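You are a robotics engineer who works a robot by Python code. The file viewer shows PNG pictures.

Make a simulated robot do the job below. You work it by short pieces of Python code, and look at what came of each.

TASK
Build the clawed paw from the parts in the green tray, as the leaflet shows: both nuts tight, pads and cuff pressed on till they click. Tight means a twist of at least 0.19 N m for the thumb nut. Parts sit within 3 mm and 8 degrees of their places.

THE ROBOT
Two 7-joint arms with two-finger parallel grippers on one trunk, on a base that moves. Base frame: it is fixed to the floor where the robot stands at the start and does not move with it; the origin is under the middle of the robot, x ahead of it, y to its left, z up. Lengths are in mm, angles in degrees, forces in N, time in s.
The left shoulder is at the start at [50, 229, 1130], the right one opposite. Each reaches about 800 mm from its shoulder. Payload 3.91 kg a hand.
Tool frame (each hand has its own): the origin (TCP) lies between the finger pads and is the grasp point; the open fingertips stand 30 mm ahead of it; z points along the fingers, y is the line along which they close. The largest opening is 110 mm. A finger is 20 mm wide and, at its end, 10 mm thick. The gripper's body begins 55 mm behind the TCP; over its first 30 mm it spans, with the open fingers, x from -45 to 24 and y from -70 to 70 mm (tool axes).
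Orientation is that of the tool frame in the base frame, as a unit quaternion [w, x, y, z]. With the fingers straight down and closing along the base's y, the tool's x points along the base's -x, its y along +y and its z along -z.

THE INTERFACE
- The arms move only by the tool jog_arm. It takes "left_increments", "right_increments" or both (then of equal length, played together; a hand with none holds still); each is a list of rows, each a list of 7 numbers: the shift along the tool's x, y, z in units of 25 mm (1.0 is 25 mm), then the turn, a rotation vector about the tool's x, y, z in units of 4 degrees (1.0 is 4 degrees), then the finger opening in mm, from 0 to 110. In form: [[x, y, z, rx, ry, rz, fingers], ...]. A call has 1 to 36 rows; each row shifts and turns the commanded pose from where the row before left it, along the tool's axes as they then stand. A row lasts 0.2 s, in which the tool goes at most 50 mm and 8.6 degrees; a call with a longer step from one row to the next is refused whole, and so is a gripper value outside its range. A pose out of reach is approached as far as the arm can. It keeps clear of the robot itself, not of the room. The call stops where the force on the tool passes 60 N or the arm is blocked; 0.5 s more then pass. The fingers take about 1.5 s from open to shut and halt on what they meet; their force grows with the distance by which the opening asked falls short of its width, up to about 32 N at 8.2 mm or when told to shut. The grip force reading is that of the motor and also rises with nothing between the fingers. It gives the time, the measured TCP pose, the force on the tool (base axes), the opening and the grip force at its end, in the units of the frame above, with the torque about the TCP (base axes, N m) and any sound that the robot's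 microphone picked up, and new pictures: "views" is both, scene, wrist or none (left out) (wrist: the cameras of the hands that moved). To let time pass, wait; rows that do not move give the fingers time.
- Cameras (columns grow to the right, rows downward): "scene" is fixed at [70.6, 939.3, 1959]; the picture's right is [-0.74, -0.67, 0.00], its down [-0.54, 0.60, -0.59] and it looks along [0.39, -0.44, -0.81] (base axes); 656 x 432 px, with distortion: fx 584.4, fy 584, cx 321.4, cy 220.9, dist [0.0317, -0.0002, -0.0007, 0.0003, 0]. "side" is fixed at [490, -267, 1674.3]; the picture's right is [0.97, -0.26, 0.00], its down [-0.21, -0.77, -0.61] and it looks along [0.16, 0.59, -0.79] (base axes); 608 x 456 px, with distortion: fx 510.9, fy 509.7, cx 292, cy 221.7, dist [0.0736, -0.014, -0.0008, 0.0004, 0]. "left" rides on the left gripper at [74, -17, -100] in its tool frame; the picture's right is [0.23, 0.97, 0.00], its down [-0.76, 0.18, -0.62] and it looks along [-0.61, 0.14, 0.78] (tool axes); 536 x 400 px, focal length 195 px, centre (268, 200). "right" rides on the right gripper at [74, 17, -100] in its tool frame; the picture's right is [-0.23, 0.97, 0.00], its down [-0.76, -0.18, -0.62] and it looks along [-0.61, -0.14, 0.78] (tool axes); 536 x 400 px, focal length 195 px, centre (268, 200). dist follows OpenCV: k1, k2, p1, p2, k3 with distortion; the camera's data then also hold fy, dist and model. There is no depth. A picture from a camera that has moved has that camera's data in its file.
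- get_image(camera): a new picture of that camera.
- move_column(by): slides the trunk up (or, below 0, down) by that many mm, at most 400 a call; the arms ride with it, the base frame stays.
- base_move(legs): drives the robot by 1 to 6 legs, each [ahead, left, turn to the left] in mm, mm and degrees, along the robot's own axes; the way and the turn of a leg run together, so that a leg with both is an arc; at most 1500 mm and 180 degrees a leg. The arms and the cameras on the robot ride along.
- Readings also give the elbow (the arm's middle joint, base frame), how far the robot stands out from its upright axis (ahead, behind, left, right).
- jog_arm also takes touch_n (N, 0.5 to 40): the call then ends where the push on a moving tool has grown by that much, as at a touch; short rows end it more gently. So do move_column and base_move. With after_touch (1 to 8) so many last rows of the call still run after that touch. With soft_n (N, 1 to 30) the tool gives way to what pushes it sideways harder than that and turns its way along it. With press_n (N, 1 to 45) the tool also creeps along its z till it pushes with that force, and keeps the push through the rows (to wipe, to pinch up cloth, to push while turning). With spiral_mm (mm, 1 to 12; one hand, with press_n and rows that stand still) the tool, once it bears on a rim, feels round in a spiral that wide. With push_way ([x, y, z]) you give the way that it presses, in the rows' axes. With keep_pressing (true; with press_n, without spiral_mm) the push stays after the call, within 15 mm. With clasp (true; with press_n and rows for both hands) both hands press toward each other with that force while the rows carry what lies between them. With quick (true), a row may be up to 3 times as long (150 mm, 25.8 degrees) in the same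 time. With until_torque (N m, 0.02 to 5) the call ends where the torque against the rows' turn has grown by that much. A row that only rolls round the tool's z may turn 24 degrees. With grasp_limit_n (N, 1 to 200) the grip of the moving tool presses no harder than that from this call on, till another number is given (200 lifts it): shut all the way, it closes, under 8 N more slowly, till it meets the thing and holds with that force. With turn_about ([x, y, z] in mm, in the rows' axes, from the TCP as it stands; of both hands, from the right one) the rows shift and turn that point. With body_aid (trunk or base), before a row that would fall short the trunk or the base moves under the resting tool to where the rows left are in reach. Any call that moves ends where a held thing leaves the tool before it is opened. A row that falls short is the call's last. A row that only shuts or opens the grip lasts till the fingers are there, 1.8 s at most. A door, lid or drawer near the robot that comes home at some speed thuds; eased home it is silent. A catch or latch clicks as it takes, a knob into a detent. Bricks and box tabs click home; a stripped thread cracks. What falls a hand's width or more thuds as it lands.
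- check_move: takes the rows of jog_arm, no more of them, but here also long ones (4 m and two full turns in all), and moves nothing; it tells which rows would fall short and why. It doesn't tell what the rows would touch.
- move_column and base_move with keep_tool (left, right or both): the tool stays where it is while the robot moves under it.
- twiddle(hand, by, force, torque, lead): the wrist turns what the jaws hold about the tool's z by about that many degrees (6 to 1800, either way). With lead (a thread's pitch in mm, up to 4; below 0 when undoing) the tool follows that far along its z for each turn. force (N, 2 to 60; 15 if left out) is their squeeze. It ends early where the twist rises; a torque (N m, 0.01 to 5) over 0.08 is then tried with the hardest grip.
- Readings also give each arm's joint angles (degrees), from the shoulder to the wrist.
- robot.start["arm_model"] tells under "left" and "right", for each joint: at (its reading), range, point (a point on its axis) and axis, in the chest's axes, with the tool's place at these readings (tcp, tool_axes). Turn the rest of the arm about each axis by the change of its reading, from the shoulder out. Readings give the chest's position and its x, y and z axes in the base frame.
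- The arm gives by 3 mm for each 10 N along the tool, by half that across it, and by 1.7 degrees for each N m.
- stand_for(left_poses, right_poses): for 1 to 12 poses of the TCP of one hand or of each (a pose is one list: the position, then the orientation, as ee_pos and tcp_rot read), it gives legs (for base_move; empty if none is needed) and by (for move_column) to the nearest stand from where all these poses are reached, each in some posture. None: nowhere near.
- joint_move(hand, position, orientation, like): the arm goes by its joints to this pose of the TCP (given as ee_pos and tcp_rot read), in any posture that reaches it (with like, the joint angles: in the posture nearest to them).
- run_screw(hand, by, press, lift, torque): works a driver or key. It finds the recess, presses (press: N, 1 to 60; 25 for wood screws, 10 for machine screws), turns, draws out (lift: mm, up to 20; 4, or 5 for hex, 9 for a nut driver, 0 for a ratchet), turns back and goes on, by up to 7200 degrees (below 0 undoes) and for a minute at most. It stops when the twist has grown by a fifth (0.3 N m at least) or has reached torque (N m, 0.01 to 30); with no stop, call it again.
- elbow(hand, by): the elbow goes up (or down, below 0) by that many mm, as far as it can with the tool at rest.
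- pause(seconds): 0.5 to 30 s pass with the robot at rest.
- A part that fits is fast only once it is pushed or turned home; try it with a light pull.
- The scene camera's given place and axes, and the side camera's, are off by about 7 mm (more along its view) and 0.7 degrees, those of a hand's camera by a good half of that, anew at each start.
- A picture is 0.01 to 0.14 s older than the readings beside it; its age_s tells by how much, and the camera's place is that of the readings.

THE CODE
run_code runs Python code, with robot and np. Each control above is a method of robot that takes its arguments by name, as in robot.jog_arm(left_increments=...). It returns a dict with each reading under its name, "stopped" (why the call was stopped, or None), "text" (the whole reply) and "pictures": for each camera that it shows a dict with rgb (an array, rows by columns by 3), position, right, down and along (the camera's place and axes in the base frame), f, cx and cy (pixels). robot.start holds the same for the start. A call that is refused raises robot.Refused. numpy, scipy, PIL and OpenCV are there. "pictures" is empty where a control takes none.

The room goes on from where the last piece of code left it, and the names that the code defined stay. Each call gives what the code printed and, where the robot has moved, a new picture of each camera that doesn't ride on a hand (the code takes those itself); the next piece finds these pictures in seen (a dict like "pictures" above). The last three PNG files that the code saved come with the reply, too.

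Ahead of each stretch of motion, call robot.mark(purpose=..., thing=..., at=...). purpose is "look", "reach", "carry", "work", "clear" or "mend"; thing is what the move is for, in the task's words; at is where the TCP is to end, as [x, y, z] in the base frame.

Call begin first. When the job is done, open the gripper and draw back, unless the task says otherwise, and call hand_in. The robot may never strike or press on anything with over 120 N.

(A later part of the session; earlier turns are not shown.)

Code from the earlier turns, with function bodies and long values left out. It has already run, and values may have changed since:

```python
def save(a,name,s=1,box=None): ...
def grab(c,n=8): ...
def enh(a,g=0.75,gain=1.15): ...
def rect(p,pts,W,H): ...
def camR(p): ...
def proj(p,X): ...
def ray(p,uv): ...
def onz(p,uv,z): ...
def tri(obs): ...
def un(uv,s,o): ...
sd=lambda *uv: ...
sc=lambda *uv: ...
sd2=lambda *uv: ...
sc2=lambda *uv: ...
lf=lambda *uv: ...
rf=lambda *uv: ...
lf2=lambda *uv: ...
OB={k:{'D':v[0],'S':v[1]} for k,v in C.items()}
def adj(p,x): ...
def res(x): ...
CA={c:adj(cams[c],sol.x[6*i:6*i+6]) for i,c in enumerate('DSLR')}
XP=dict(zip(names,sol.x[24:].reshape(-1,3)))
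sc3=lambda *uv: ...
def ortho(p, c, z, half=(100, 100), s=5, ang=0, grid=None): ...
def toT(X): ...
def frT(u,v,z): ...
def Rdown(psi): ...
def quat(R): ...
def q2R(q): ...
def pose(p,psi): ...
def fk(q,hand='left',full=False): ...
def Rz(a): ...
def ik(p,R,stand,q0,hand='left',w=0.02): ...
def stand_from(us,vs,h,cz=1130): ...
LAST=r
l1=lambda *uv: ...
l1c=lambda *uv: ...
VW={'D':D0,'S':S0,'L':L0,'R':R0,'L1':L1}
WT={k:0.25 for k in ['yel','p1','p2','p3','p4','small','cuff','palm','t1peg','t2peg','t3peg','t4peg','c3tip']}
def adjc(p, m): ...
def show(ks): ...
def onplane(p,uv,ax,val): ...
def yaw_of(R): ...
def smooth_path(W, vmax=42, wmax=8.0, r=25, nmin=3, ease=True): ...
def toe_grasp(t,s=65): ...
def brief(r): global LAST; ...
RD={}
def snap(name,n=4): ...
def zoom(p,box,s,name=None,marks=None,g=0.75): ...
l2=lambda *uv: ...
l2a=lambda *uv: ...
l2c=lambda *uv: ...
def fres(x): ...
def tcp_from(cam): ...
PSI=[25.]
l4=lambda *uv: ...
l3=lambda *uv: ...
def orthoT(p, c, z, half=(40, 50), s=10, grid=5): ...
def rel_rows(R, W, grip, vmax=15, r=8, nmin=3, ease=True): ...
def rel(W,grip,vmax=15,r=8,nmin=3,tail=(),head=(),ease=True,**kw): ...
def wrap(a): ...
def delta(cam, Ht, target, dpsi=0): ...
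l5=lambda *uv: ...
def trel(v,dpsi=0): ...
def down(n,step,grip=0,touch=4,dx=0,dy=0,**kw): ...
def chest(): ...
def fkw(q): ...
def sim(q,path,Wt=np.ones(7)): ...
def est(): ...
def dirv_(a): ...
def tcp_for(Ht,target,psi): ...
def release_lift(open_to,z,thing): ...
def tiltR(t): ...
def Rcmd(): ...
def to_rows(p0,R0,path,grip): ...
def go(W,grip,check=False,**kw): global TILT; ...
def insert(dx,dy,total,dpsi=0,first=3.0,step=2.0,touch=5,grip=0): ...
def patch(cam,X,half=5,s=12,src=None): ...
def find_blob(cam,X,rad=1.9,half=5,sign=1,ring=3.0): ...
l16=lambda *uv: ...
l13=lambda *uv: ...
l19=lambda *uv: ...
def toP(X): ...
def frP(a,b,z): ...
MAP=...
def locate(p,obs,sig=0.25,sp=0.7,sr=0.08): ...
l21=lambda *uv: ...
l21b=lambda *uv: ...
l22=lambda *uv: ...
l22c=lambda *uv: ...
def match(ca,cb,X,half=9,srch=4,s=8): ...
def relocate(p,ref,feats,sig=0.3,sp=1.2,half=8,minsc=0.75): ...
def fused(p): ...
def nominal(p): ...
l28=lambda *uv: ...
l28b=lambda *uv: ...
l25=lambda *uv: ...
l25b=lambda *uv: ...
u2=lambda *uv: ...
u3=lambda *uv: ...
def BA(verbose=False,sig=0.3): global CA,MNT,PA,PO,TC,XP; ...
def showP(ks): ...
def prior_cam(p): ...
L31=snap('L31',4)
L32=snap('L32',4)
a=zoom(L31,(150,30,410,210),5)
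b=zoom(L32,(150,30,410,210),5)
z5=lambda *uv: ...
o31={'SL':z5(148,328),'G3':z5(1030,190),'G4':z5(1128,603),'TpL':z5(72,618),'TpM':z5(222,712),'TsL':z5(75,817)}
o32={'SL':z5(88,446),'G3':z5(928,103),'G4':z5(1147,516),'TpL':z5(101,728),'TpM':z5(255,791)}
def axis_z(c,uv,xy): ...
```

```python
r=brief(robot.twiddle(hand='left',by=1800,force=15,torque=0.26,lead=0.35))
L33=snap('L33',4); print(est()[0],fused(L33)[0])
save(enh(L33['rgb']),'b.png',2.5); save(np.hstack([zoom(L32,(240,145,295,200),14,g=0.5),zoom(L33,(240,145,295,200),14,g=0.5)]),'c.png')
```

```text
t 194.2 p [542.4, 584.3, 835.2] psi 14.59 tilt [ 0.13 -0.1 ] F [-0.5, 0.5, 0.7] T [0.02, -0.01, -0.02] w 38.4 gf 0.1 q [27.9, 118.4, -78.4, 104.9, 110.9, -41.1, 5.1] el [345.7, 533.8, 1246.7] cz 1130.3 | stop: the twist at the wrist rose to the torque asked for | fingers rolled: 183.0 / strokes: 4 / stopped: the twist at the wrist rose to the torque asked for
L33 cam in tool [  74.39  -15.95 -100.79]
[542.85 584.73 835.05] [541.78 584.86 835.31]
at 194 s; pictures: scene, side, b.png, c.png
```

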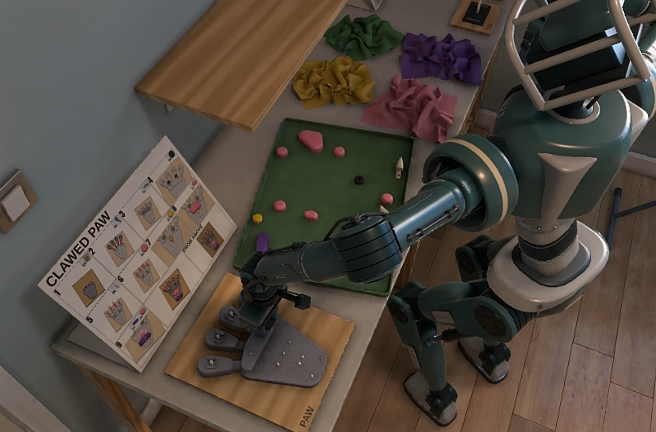

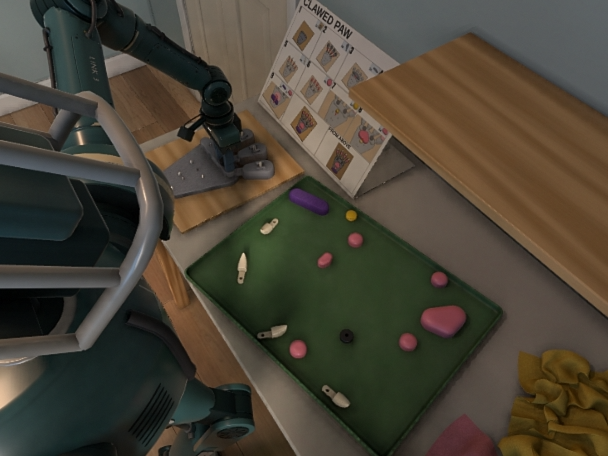

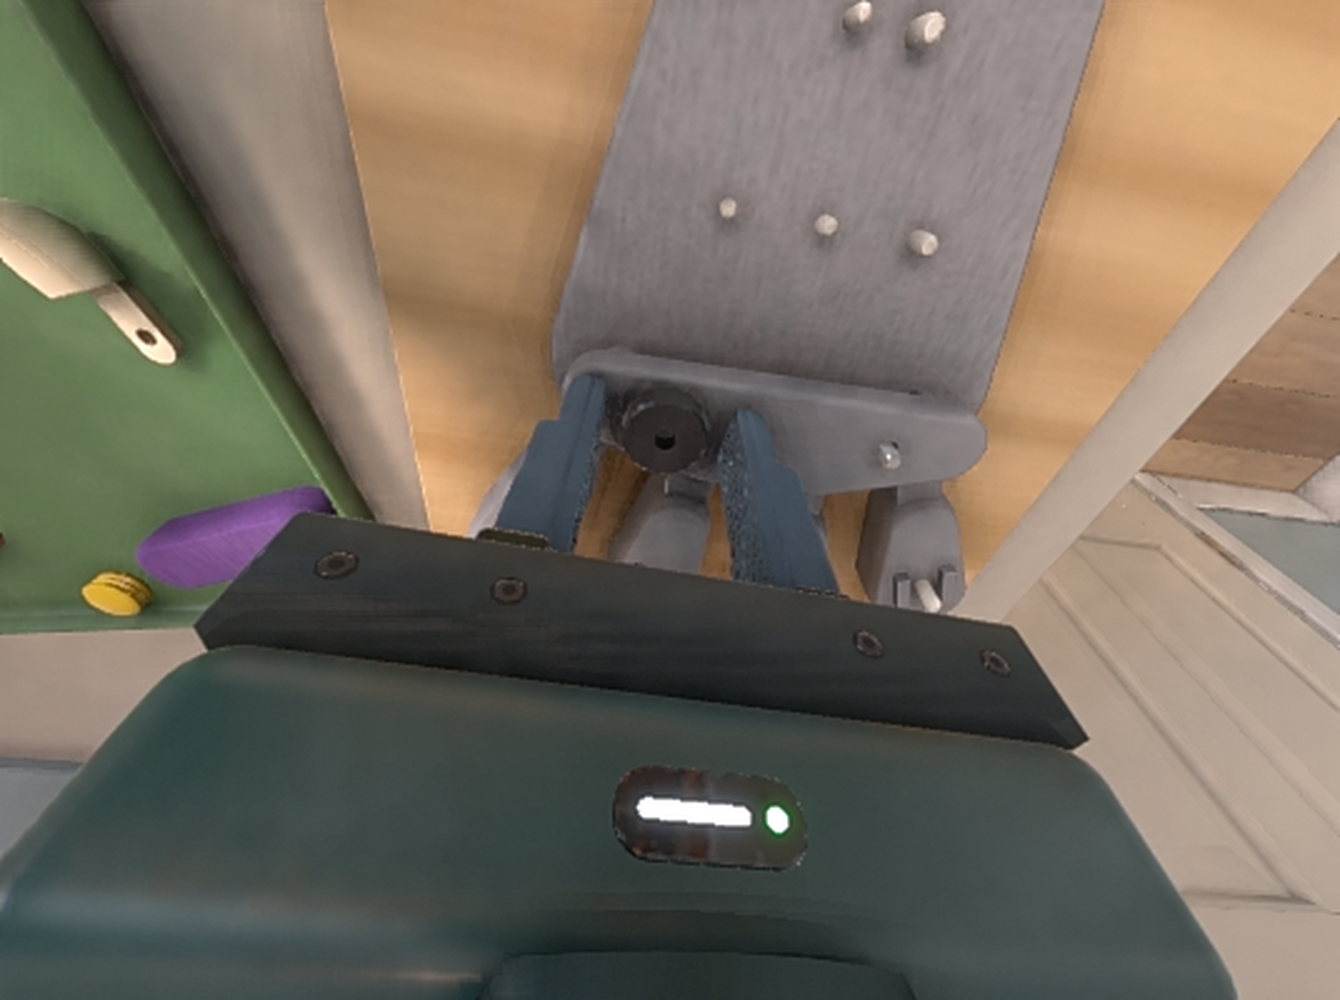

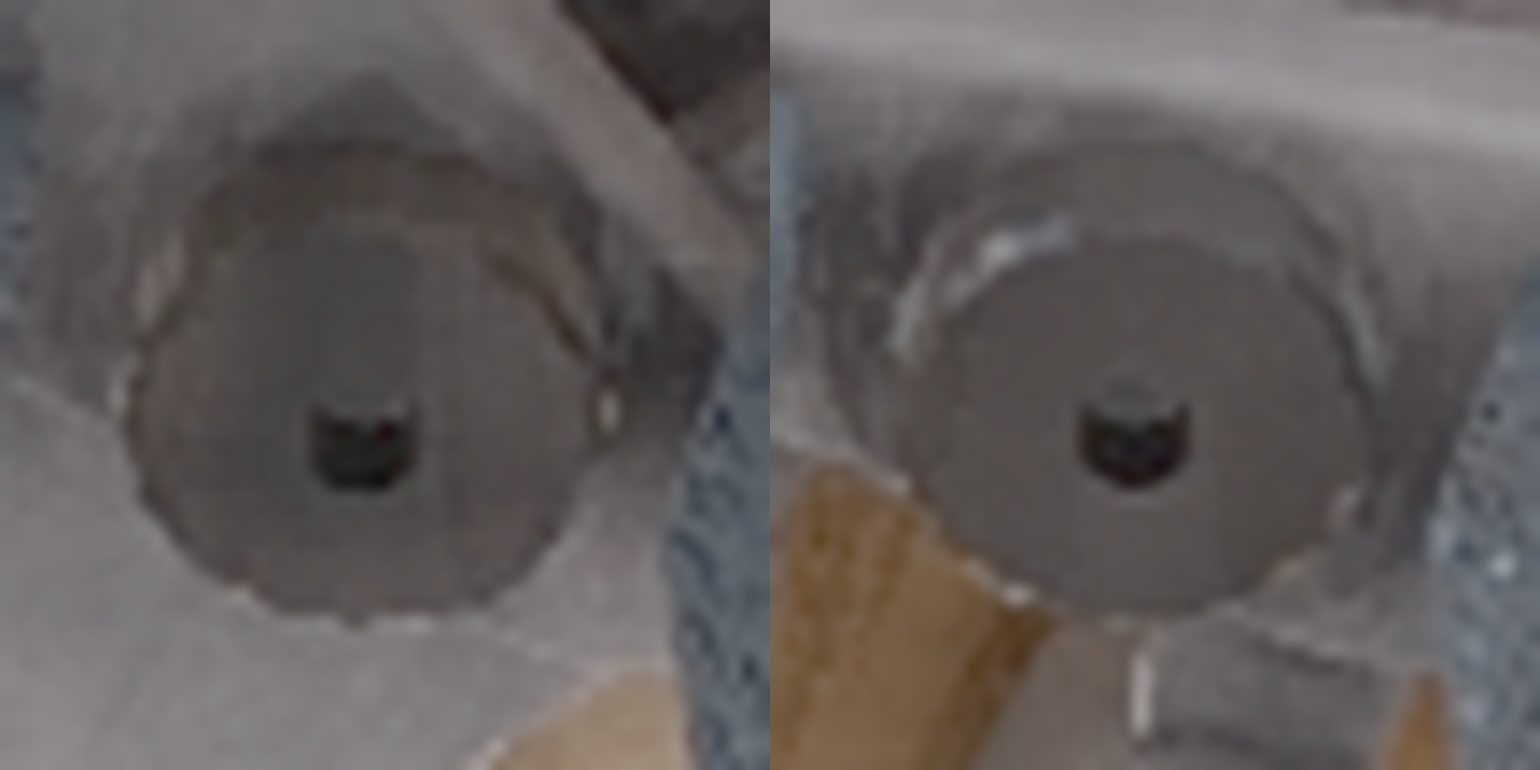

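```python
PSI[0]=14.6; TILT=np.array([0.,0.])
p0=est()[0]; g=XP['nutB']
robot.mark(purpose='reach',thing='second thumb nut',at=[float(g[0]),float(g[1]),795])
W=[[p0[0],p0[1],860,PSI[0]],[g[0],g[1],850,10],[g[0],g[1],813,10]]
go(W,38,check=True,r=20)
r=go(W,38,r=20)
L34=snap('L34',4); p,R=tcp_from(prior_cam(L34)); print(est()[0],p,g,R.T@(g-p))
save(orthoT(L34,(0,0),p[2]-XP['nutB'][2],(40,35),14),'a.png'); zoom(L33,(270,0,400,200),7,'b.png');
```

```text
15 every row is in reach
t 197.6 p [683.4, 110.5, 812.6] psi 9.63 tilt [0. 0.] F [-0.8, -0.6, -0.2] T [0.02, -0.01, 0.0] w 38.4 gf 0.0 q [46.6, 38.3, -61.0, 110.8, 58.7, -100.0, 81.0] el [573.0, 386.3, 962.1] cz 1128.9 | stop: None | left joints allow a turn about the tool's z of: [260.0, -100.0]
L34 cam in tool [  74.75  -16.12 -101.2 ]
[683.48 110.52 812.82] [682.73 110.93 812.94] [685.64 110.9  773.32] [-2.83 -0.51 39.62]
at 198 s; pictures: scene, side, a.png, b.png
```

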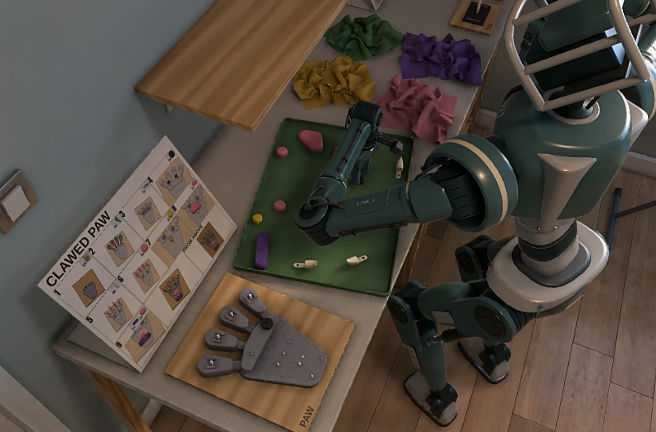

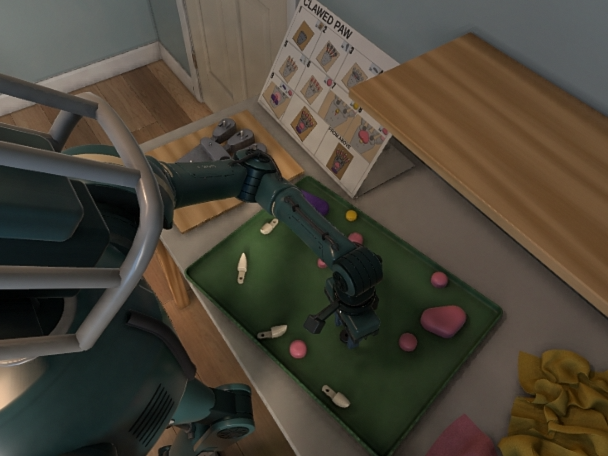

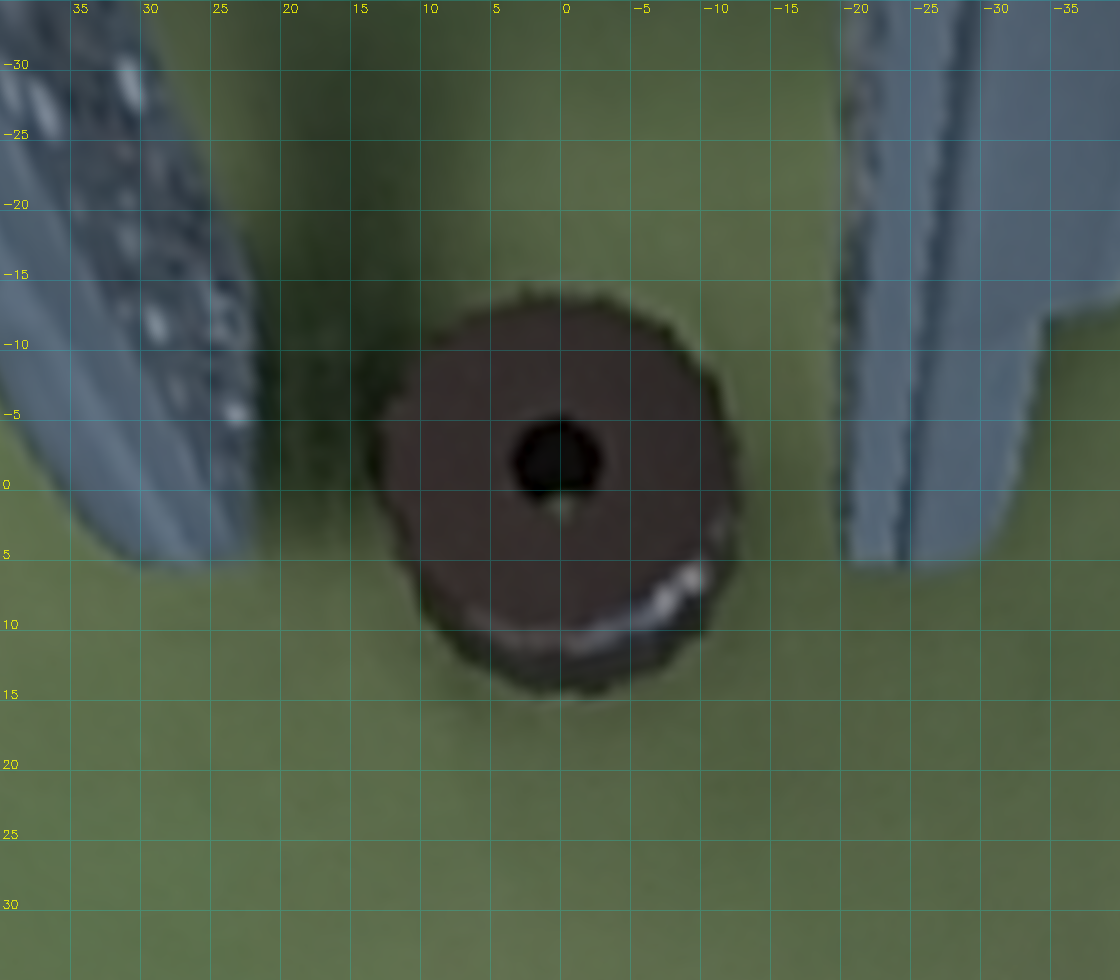

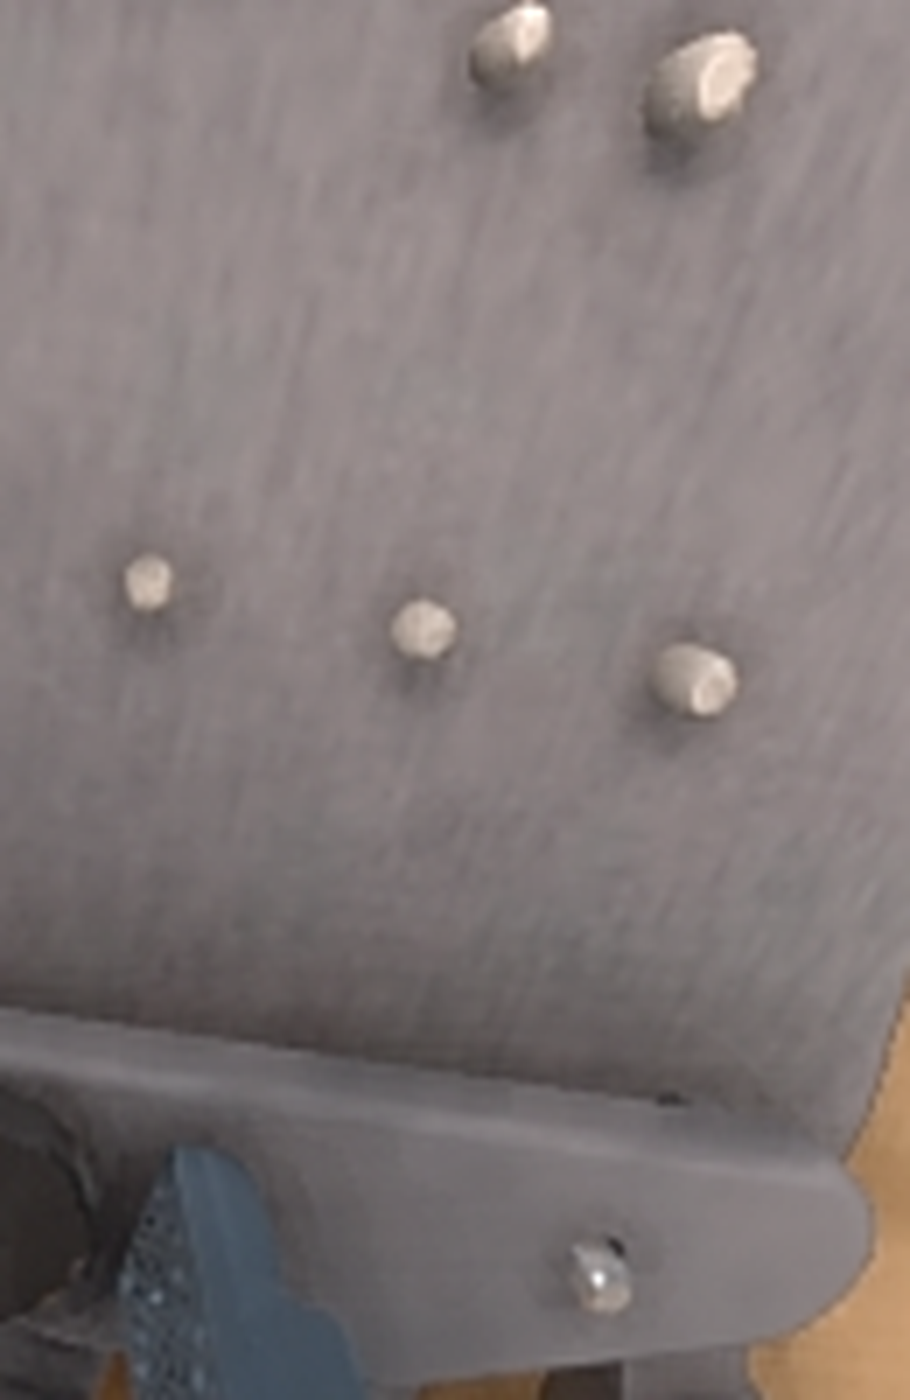

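```python
rows=[[-1.3/25,0.2/25,3/25,0,0,0,36],[-0.5/25,0,6/25,0,0,0,36],[0,0,5.5/25,0,0,0,36],[0,0,3/25,0,0,0,36],[0,0,0,0,0,0,0]]
r=brief(robot.jog_arm(left_increments=rows,views='none'))
L35=snap('L35',4); zt=tcp_from(prior_cam(L35))[0][2]-XP['nutB'][2]; print(zt)
save(orthoT(L35,(0,0),zt,(35,30),16,2.5),'a.png')
z7=lambda *uv: un(uv,7,(270,0))
VW['L33']=L33
for k,uv in {'TpR':z7(149,584),'TpM':z7(430,631),'TpL':z7(709,688),'TsR':z7(530,28),'TsL':z7(723,70),'SL':z7(608,1293)}.items(): OB[k]['L33']=uv
BA(); showP(['SL','TpR','TpM','TpL','TsR','TsL','TcR'])
p,R=tcp_from(CA['L33']); print(p,'stud in tool',R.T@(XP['SR']-p),axis_z(CA['L33'],un((1134-770,436),14,(240,145)),XP['SR']))
```

```text
t 199.5 p [687.5, 109.9, 797.5] psi 9.63 tilt [0.1  0.12] F [0.4, 0.6, -0.4] T [-0.02, 0.03, -0.01] w 24.6 gf 32.4 q [46.1, 38.5, -62.8, 108.9, 57.6, -97.2, 80.1] el [569.4, 387.0, 961.6] cz 1129.3 | stop: None | left joints allow a turn about the tool's z of: [260.0, -110.0]
L35 cam in tool [  74.81  -14.57 -101.19]
24.483166596208775
cost 105.5 cam in tool [  74.37  -15.77 -104.25] [-0.1   0.08 -0.01] plate 19.036245719008715 [531.5  620.22 810.08]
SL [ -0.04  37.03 810.11] {'L5': 0.6, 'L13': 0.4, 'L16': 0.5, 'L19': 0.4, 'L31': 0.3, 'L32': 0.2, 'L33': 0.3}
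TpR [-58.38 -27.98 790.25] {'L21': 0.3, 'L22': 0.5, 'L28': 0.7, 'L25': 0.7, 'L33': 0.8}
TpM [-58.42   0.01 788.2 ] {'L21': 0.3, 'L22': 0.5, 'L25': 0.3, 'L31': 0.4, 'L32': 0.1, 'L33': 0.3}
TpL [-58.38  28.02 790.26] {'L22': 0.7, 'L25': 0.8, 'L31': 0.8, 'L32': 0.3, 'L33': 0.4}
TsR [-99.34  -8.03 790.13] {'L21': 0.6, 'L22': 0.3, 'L28': 0.2, 'L25': 0.4, 'L33': 0.6}
TsL [-99.37   8.08 790.13] {'L21': 0.3, 'L22': 0.3, 'L28': 0.2, 'L25': 0.4, 'L31': 1.6, 'L33': 0.4}
TcR [-134.26  -21.96  790.11] {'L21': 0.2, 'L22': 0.5, 'L28': 0.4, 'L25': 0.1}
[542.93 585.55 835.65] stud in tool [-0.51 -0.45 25.59] (np.float64(815.1182271981241), np.float64(0.4764246539568286))
at 200 s; pictures: scene, side, a.png
```

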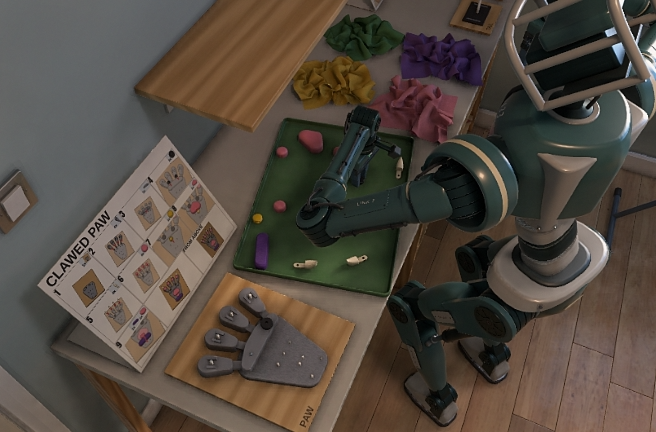

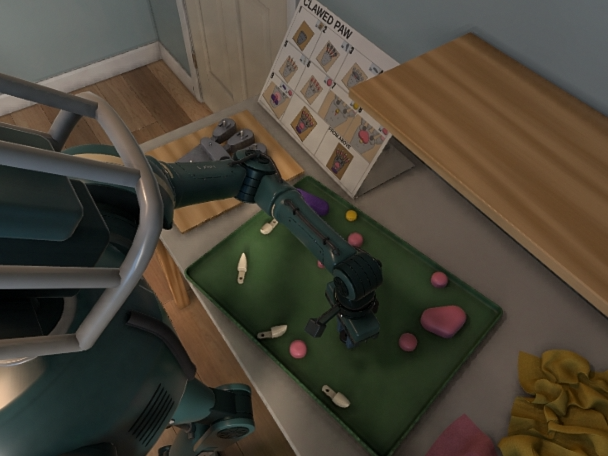

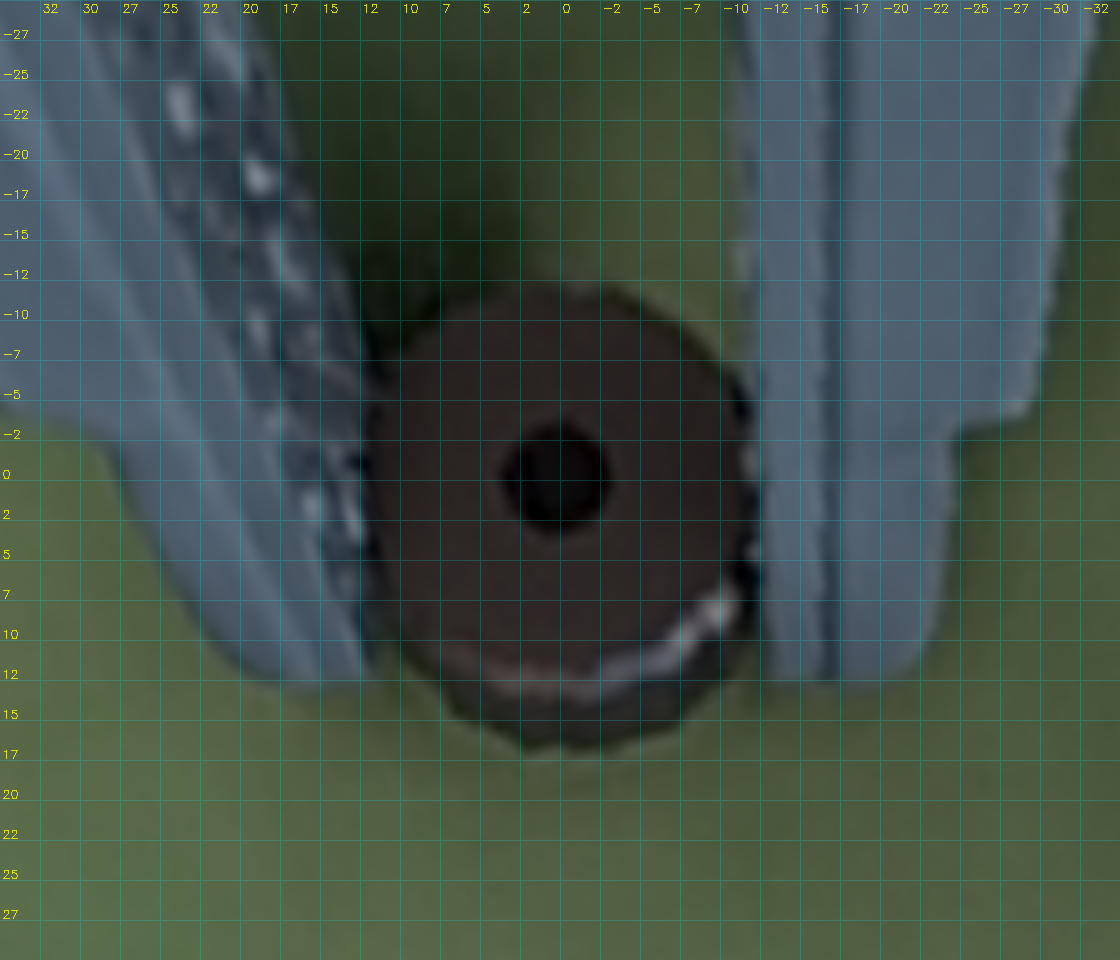

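```python
NH=np.array([-0.1,0.2,36.5]); psi=19
xy=tcp_for(NH,XP['SL'],psi); p0=est()[0]
W=[[p0[0],p0[1],862,PSI[0]],[*xy,866,psi],[*xy,851.5,psi]]
robot.mark(purpose='carry',thing='second thumb nut',at=[*map(float,xy),841])
r=go(W,0,r=22,vmax=40)
L36=snap('L36',6); c=prior_cam(L36)
zoom(L36,(110,0,330,200),7,'a.png',marks=proj(c,[XP[k] for k in ['TpR','TpM','TpL','TsR','TsL','SR']]));
```

```text
t 203.5 p [515.8, 655.0, 850.8] psi 19.11 tilt [-0.07 -0.25] F [0.3, 0.3, -0.5] T [0.0, 0.01, -0.03] w 24.2 gf 32.1 q [43.2, 119.5, -89.2, 92.5, 115.8, -50.2, -6.8] el [309.3, 535.1, 1227.4] cz 1128.1 | stop: None | left joints allow a turn about the tool's z of: [170.0, -210.0]
L36 cam in tool [  72.75  -16.21 -101.15]
at 203 s; pictures: scene, side, a.png
```

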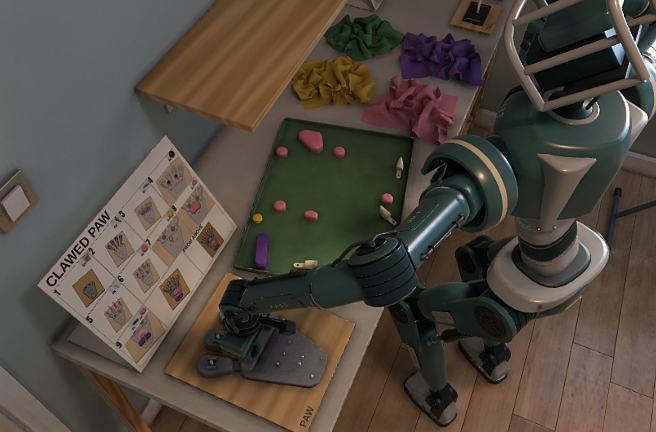

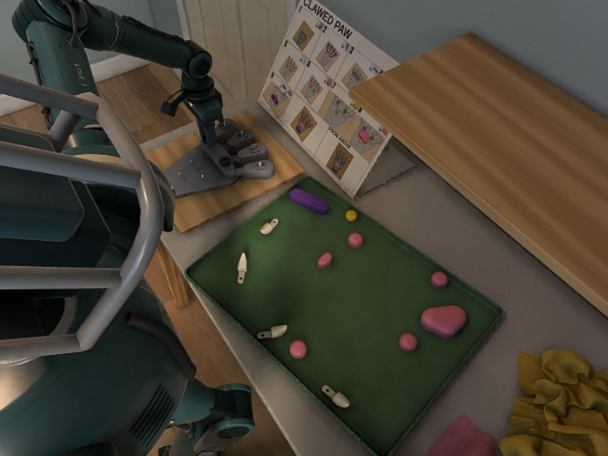

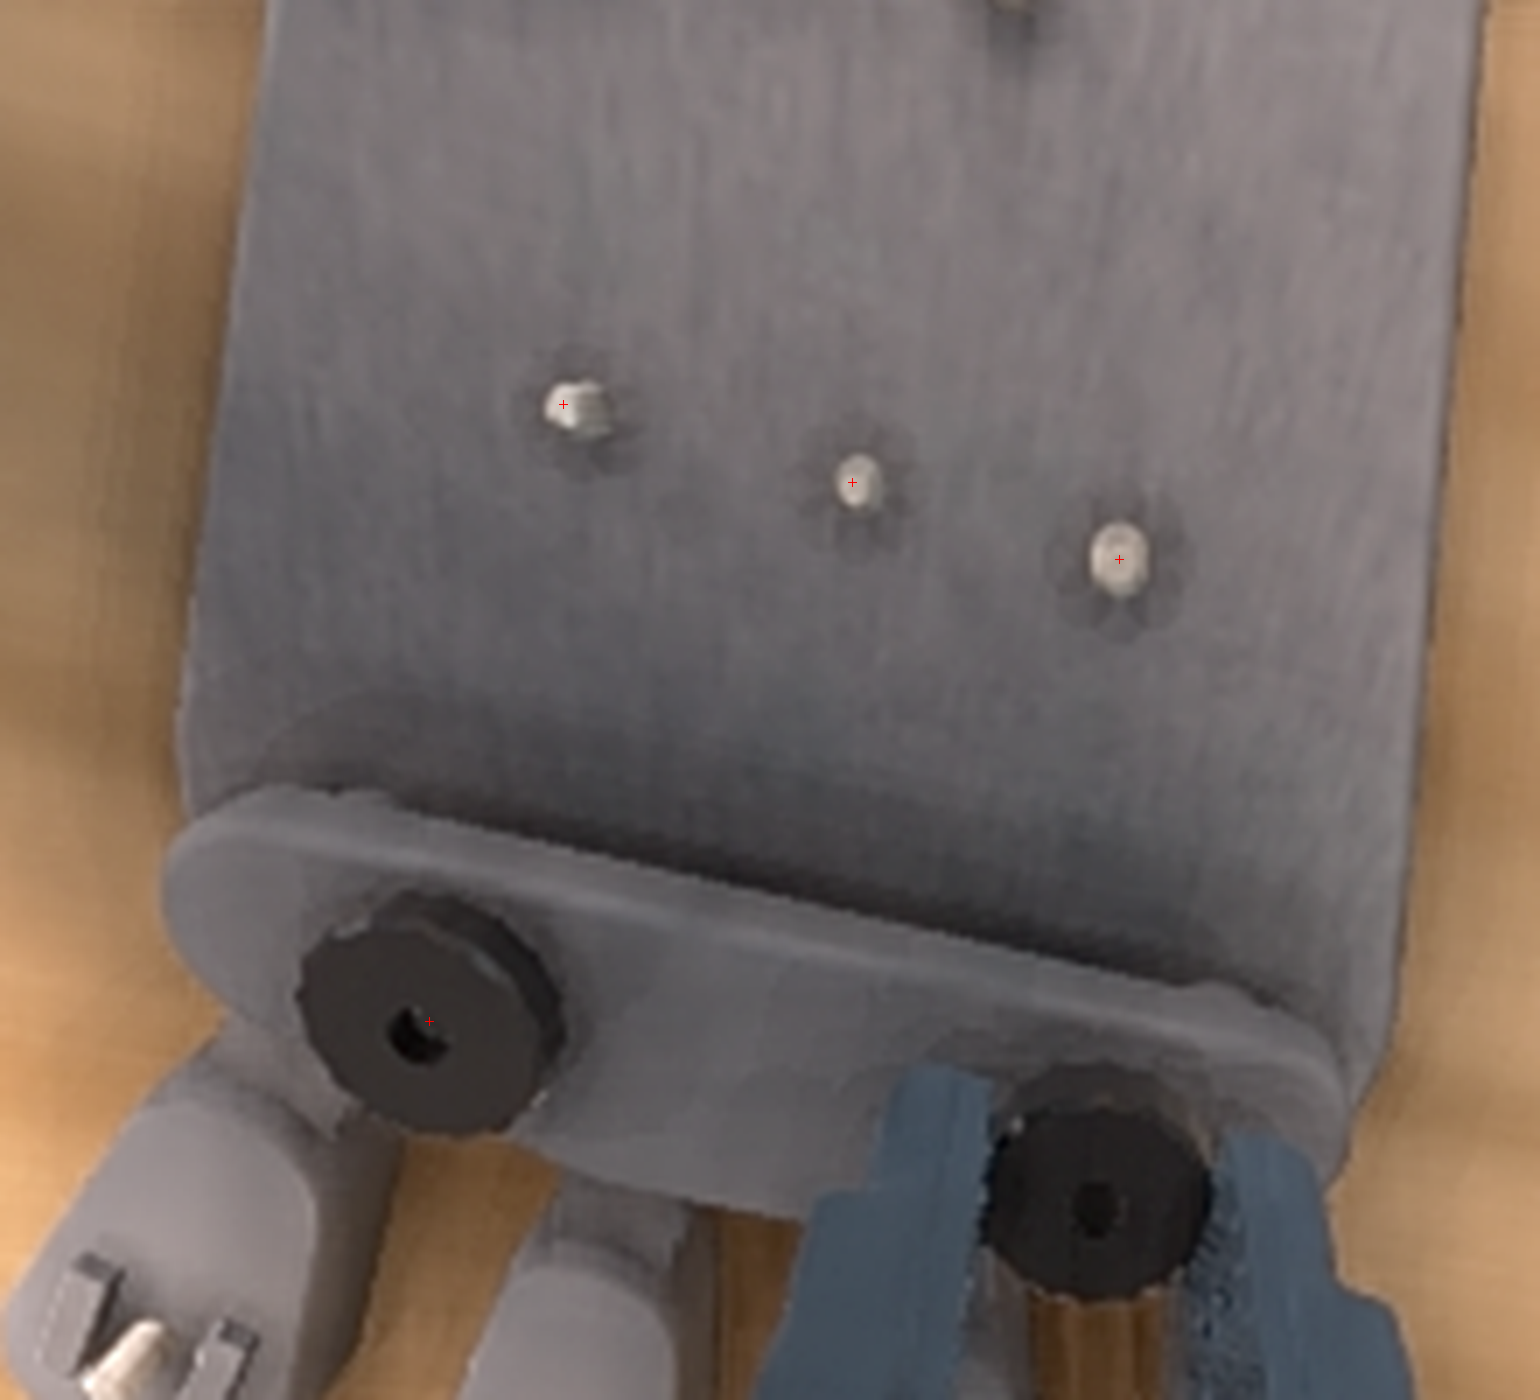

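```python
z7=lambda *uv: un(uv,7,(110,0))
MAP['NR']=np.r_[XP['SR'][:2],815.1]; MAP['NL']=np.r_[XP['SL'][:2],815.1]
obs={'TpR':z7(559,406),'TpM':z7(854,481),'TpL':z7(1120,561),'NR':z7(419,1036)}
c36=locate(L36,obs); p,R=tcp_from(c36); s_=R.T@(XP['SL']-p); n_=onplane(TC,z7(1096,1208),2,24.5)[0]; print(p,s_,n_)
```

```text
shift [-0.11 -0.11  0.79] [ 0.01 -0.02 -0.03] {'TpR': 1.04, 'TpM': 0.15, 'TpL': 0.27, 'NR': 0.65}
[515.97 655.52 851.94] [-3.17 -1.25 41.83] [ 0.37  0.24 24.5 ]
at 203 s; pictures: none, as the robot has not moved
```

```python
r=insert(-3.1,-1.6,14,step=1.5,touch=4)
L37=snap('L37',4)
FP=[XP['TpR']-[0,0,3],XP['TpM']-[0,0,2],XP['TpL']-[0,0,3],MAP['NR'],frP(-10,-66,803),frP(53,-88,798)]
c37=relocate(L37,c36,FP); p,R=tcp_from(c37); print(p,yaw_of(R),np.degrees(R[:2,2]),'stud in tool',R.T@(MAP['SL']-p))
save(orthoT(L37,(0,0),24.5,(35,30),16,2.5),'a.png')
```

```text
t 205.8 p [520.8, 655.2, 842.6] psi 19.11 tilt [ 0.02 -0.11] F [-0.5, 0.2, -0.6] T [0.05, 0.0, -0.04] w 24.2 gf 31.8 q [43.0, 117.9, -89.8, 91.7, 115.4, -49.2, -6.2] el [318.7, 542.3, 1222.3] cz 1128.1 | stop: stopped in row 9 (left hand): the force on the tool changed by as much as was asked; the commanded pose now lies on the row's line, as far along as the tool got | left joints allow a turn about the tool's z of: [170.0, -200.0] / stopped in row 9 (left hand): the force on the tool changed by as much as was asked; the commanded pose now lies on the row's line, as far along as the tool got
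L37 cam in tool [ 73.53 -16.53 -99.74]
shift [-0.34  0.11 -0.01] [ 0.01  0.01 -0.01] {'_0': 0.03, '_1': 0.49, '_2': 0.3, '_3': 0.15, '_4': 0.21, '_5': 0.18}
[520.29 655.6  842.13] 19.116428060933533 [-0.03 -0.14] stud in tool [ 0.94 -0.01 32.03]
at 206 s; pictures: scene, side, a.png
```

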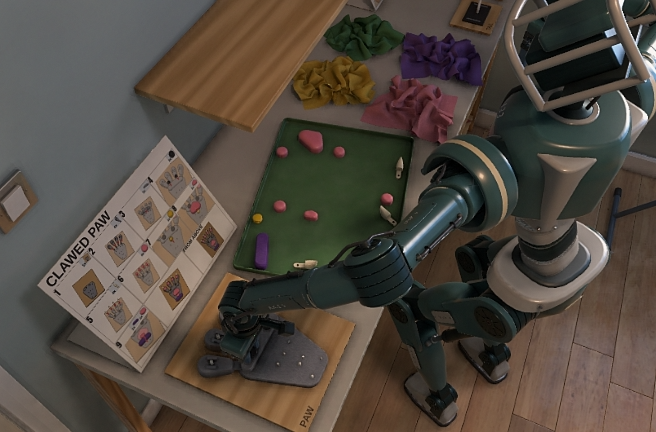

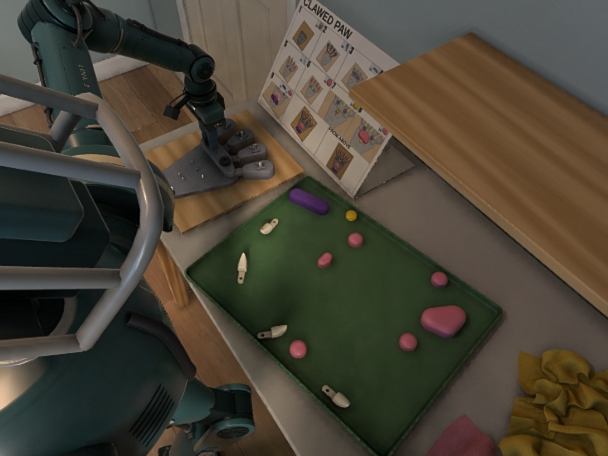

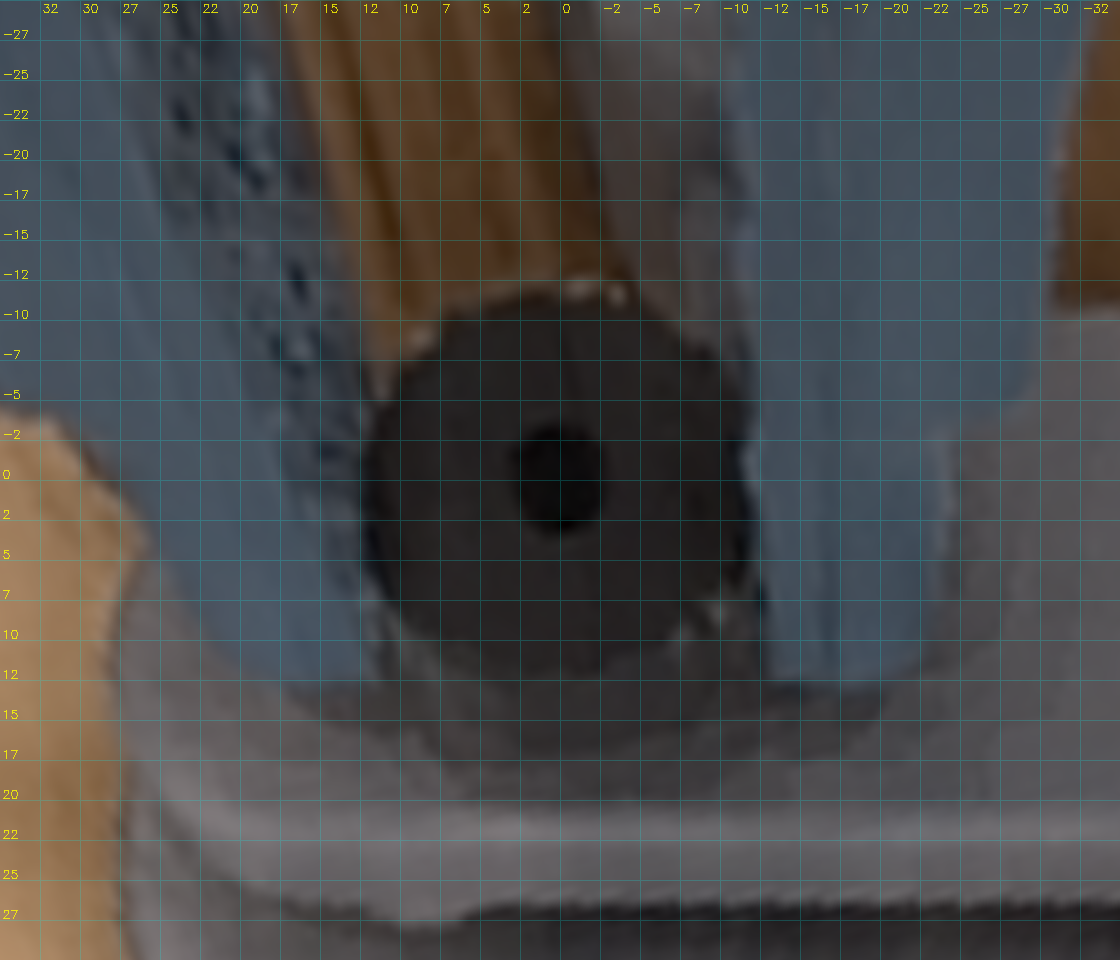

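```python
robot.mark(purpose='work',thing='second thumb nut',at=[520,655.4,839])
rows=[[0,0,0,0,0,a/4,0] for a in [6,14]+[22]*5+[14,6]]
r=brief(robot.jog_arm(left_increments=rows,press_n=4,until_torque=0.15,views='none'))
if not r['stopped']:
    r=brief(robot.twiddle(hand='left',by=1800,force=15,torque=0.26,lead=0.8))
L38=snap('L38',4); print(est()[0],fused(L38)[0])
save(enh(L38['rgb']),'b.png',2.5); save(np.hstack([zoom(L33,(240,145,295,200),14,g=0.5),zoom(L38,(240,145,295,200),14,g=0.5)]),'c.png')
```

```text
t 208.1 p [518.4, 653.4, 842.2] psi -130.46 tilt [-0.37 -0.3 ] F [-5.5, -1.1, 3.0] T [-0.05, -0.07, 0.06] w 24.6 gf 31.8 q [59.3, 118.3, -96.6, 91.9, 105.6, -56.9, -152.1] el [291.2, 542.7, 1193.4] cz 1128.3 | stop: None | left joints allow a turn about the tool's z of: [20.0, -350.0]
t 273.3 p [520.0, 655.8, 836.3] psi -131.69 tilt [-0.72 -0.07] F [-0.5, 0.9, 0.7] T [0.01, 0.02, 0.02] w 38.7 gf 0.0 q [58.1, 117.6, -96.6, 91.4, 106.0, -56.1, -153.3] el [295.4, 544.7, 1197.0] cz 1128.4 | stop: None | fingers rolled: 1080.0 / strokes: 7
L38 cam in tool [  71.87  -17.9  -100.72]
[519.39 655.3  837.07] [519.16 655.45 836.38]
at 273 s; pictures: scene, side, b.png, c.png
```

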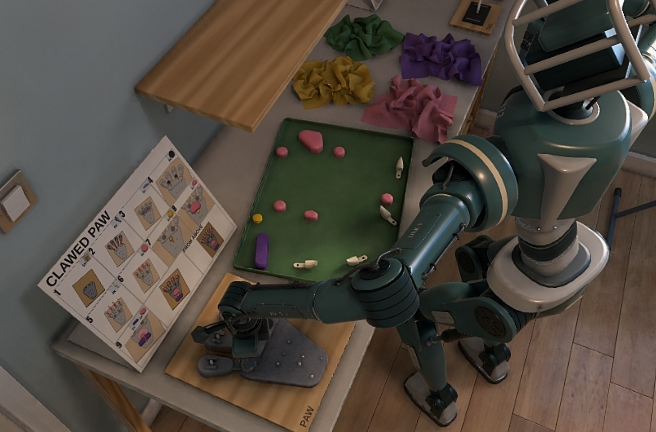

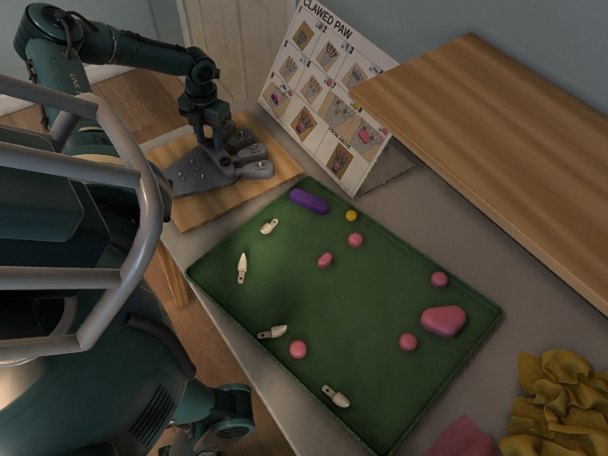

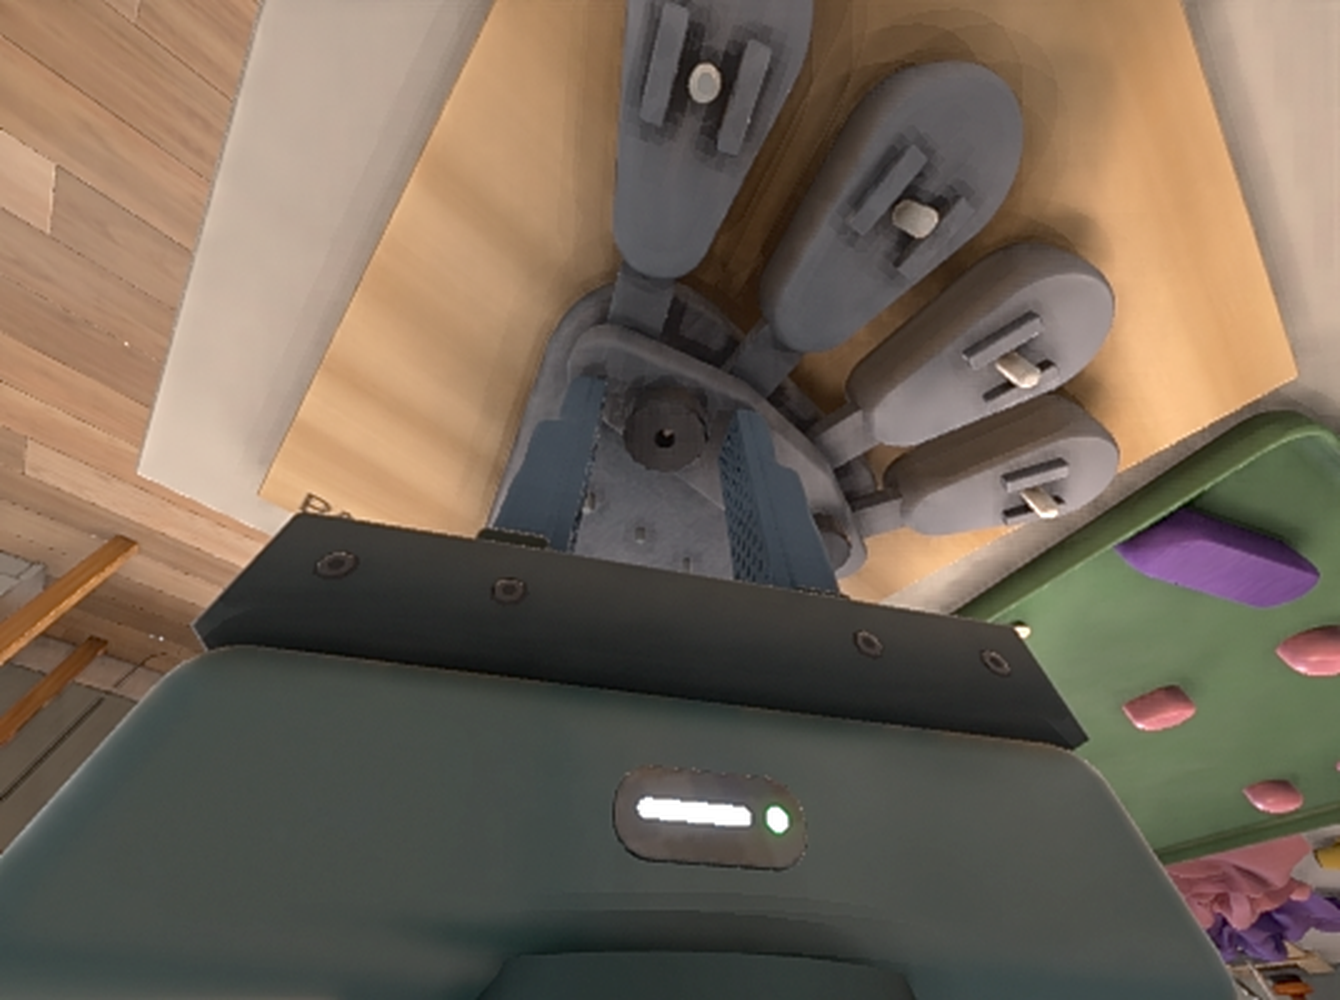

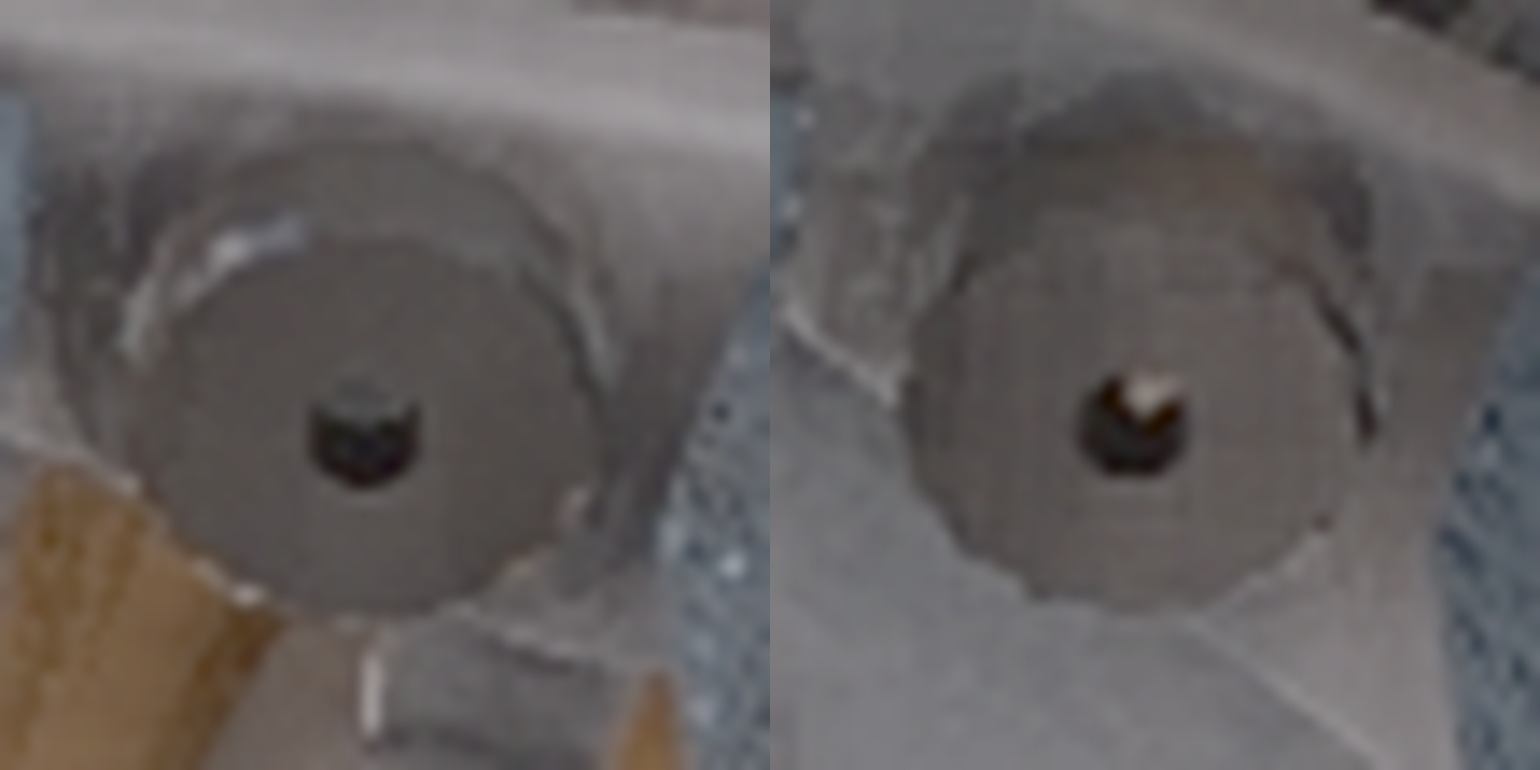

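```python
r=brief(robot.twiddle(hand='left',by=900,force=15,torque=0.26,lead=0.35))
L39=snap('L39',4); print(est()[0],fused(L39)[0])
save(enh(L39['rgb']),'b.png',2.5); save(np.hstack([zoom(L33,(240,145,295,200),14,g=0.5),zoom(L39,(240,145,295,200),14,g=0.5)]),'c.png')
zoom(L38,(250,10,450,220),7,'a.png');
```

```text
t 306.6 p [519.3, 654.4, 835.4] psi -6.07 tilt [-0.91  0.16] F [0.6, 0.2, -0.7] T [-0.02, 0.0, 0.0] w 38.6 gf 0.0 q [42.6, 117.0, -90.0, 91.4, 114.6, -49.2, -30.5] el [322.7, 542.5, 1219.2] cz 1128.4 | stop: the twist at the wrist rose to the torque asked for | fingers rolled: 247.0 / strokes: 4 / stopped: the twist at the wrist rose to the torque asked for
L39 cam in tool [  73.39  -17.18 -100.05]
[519.37 654.45 836.14] [519.35 654.46 835.14]
at 307 s; pictures: scene, side, b.png, c.png, a.png
```

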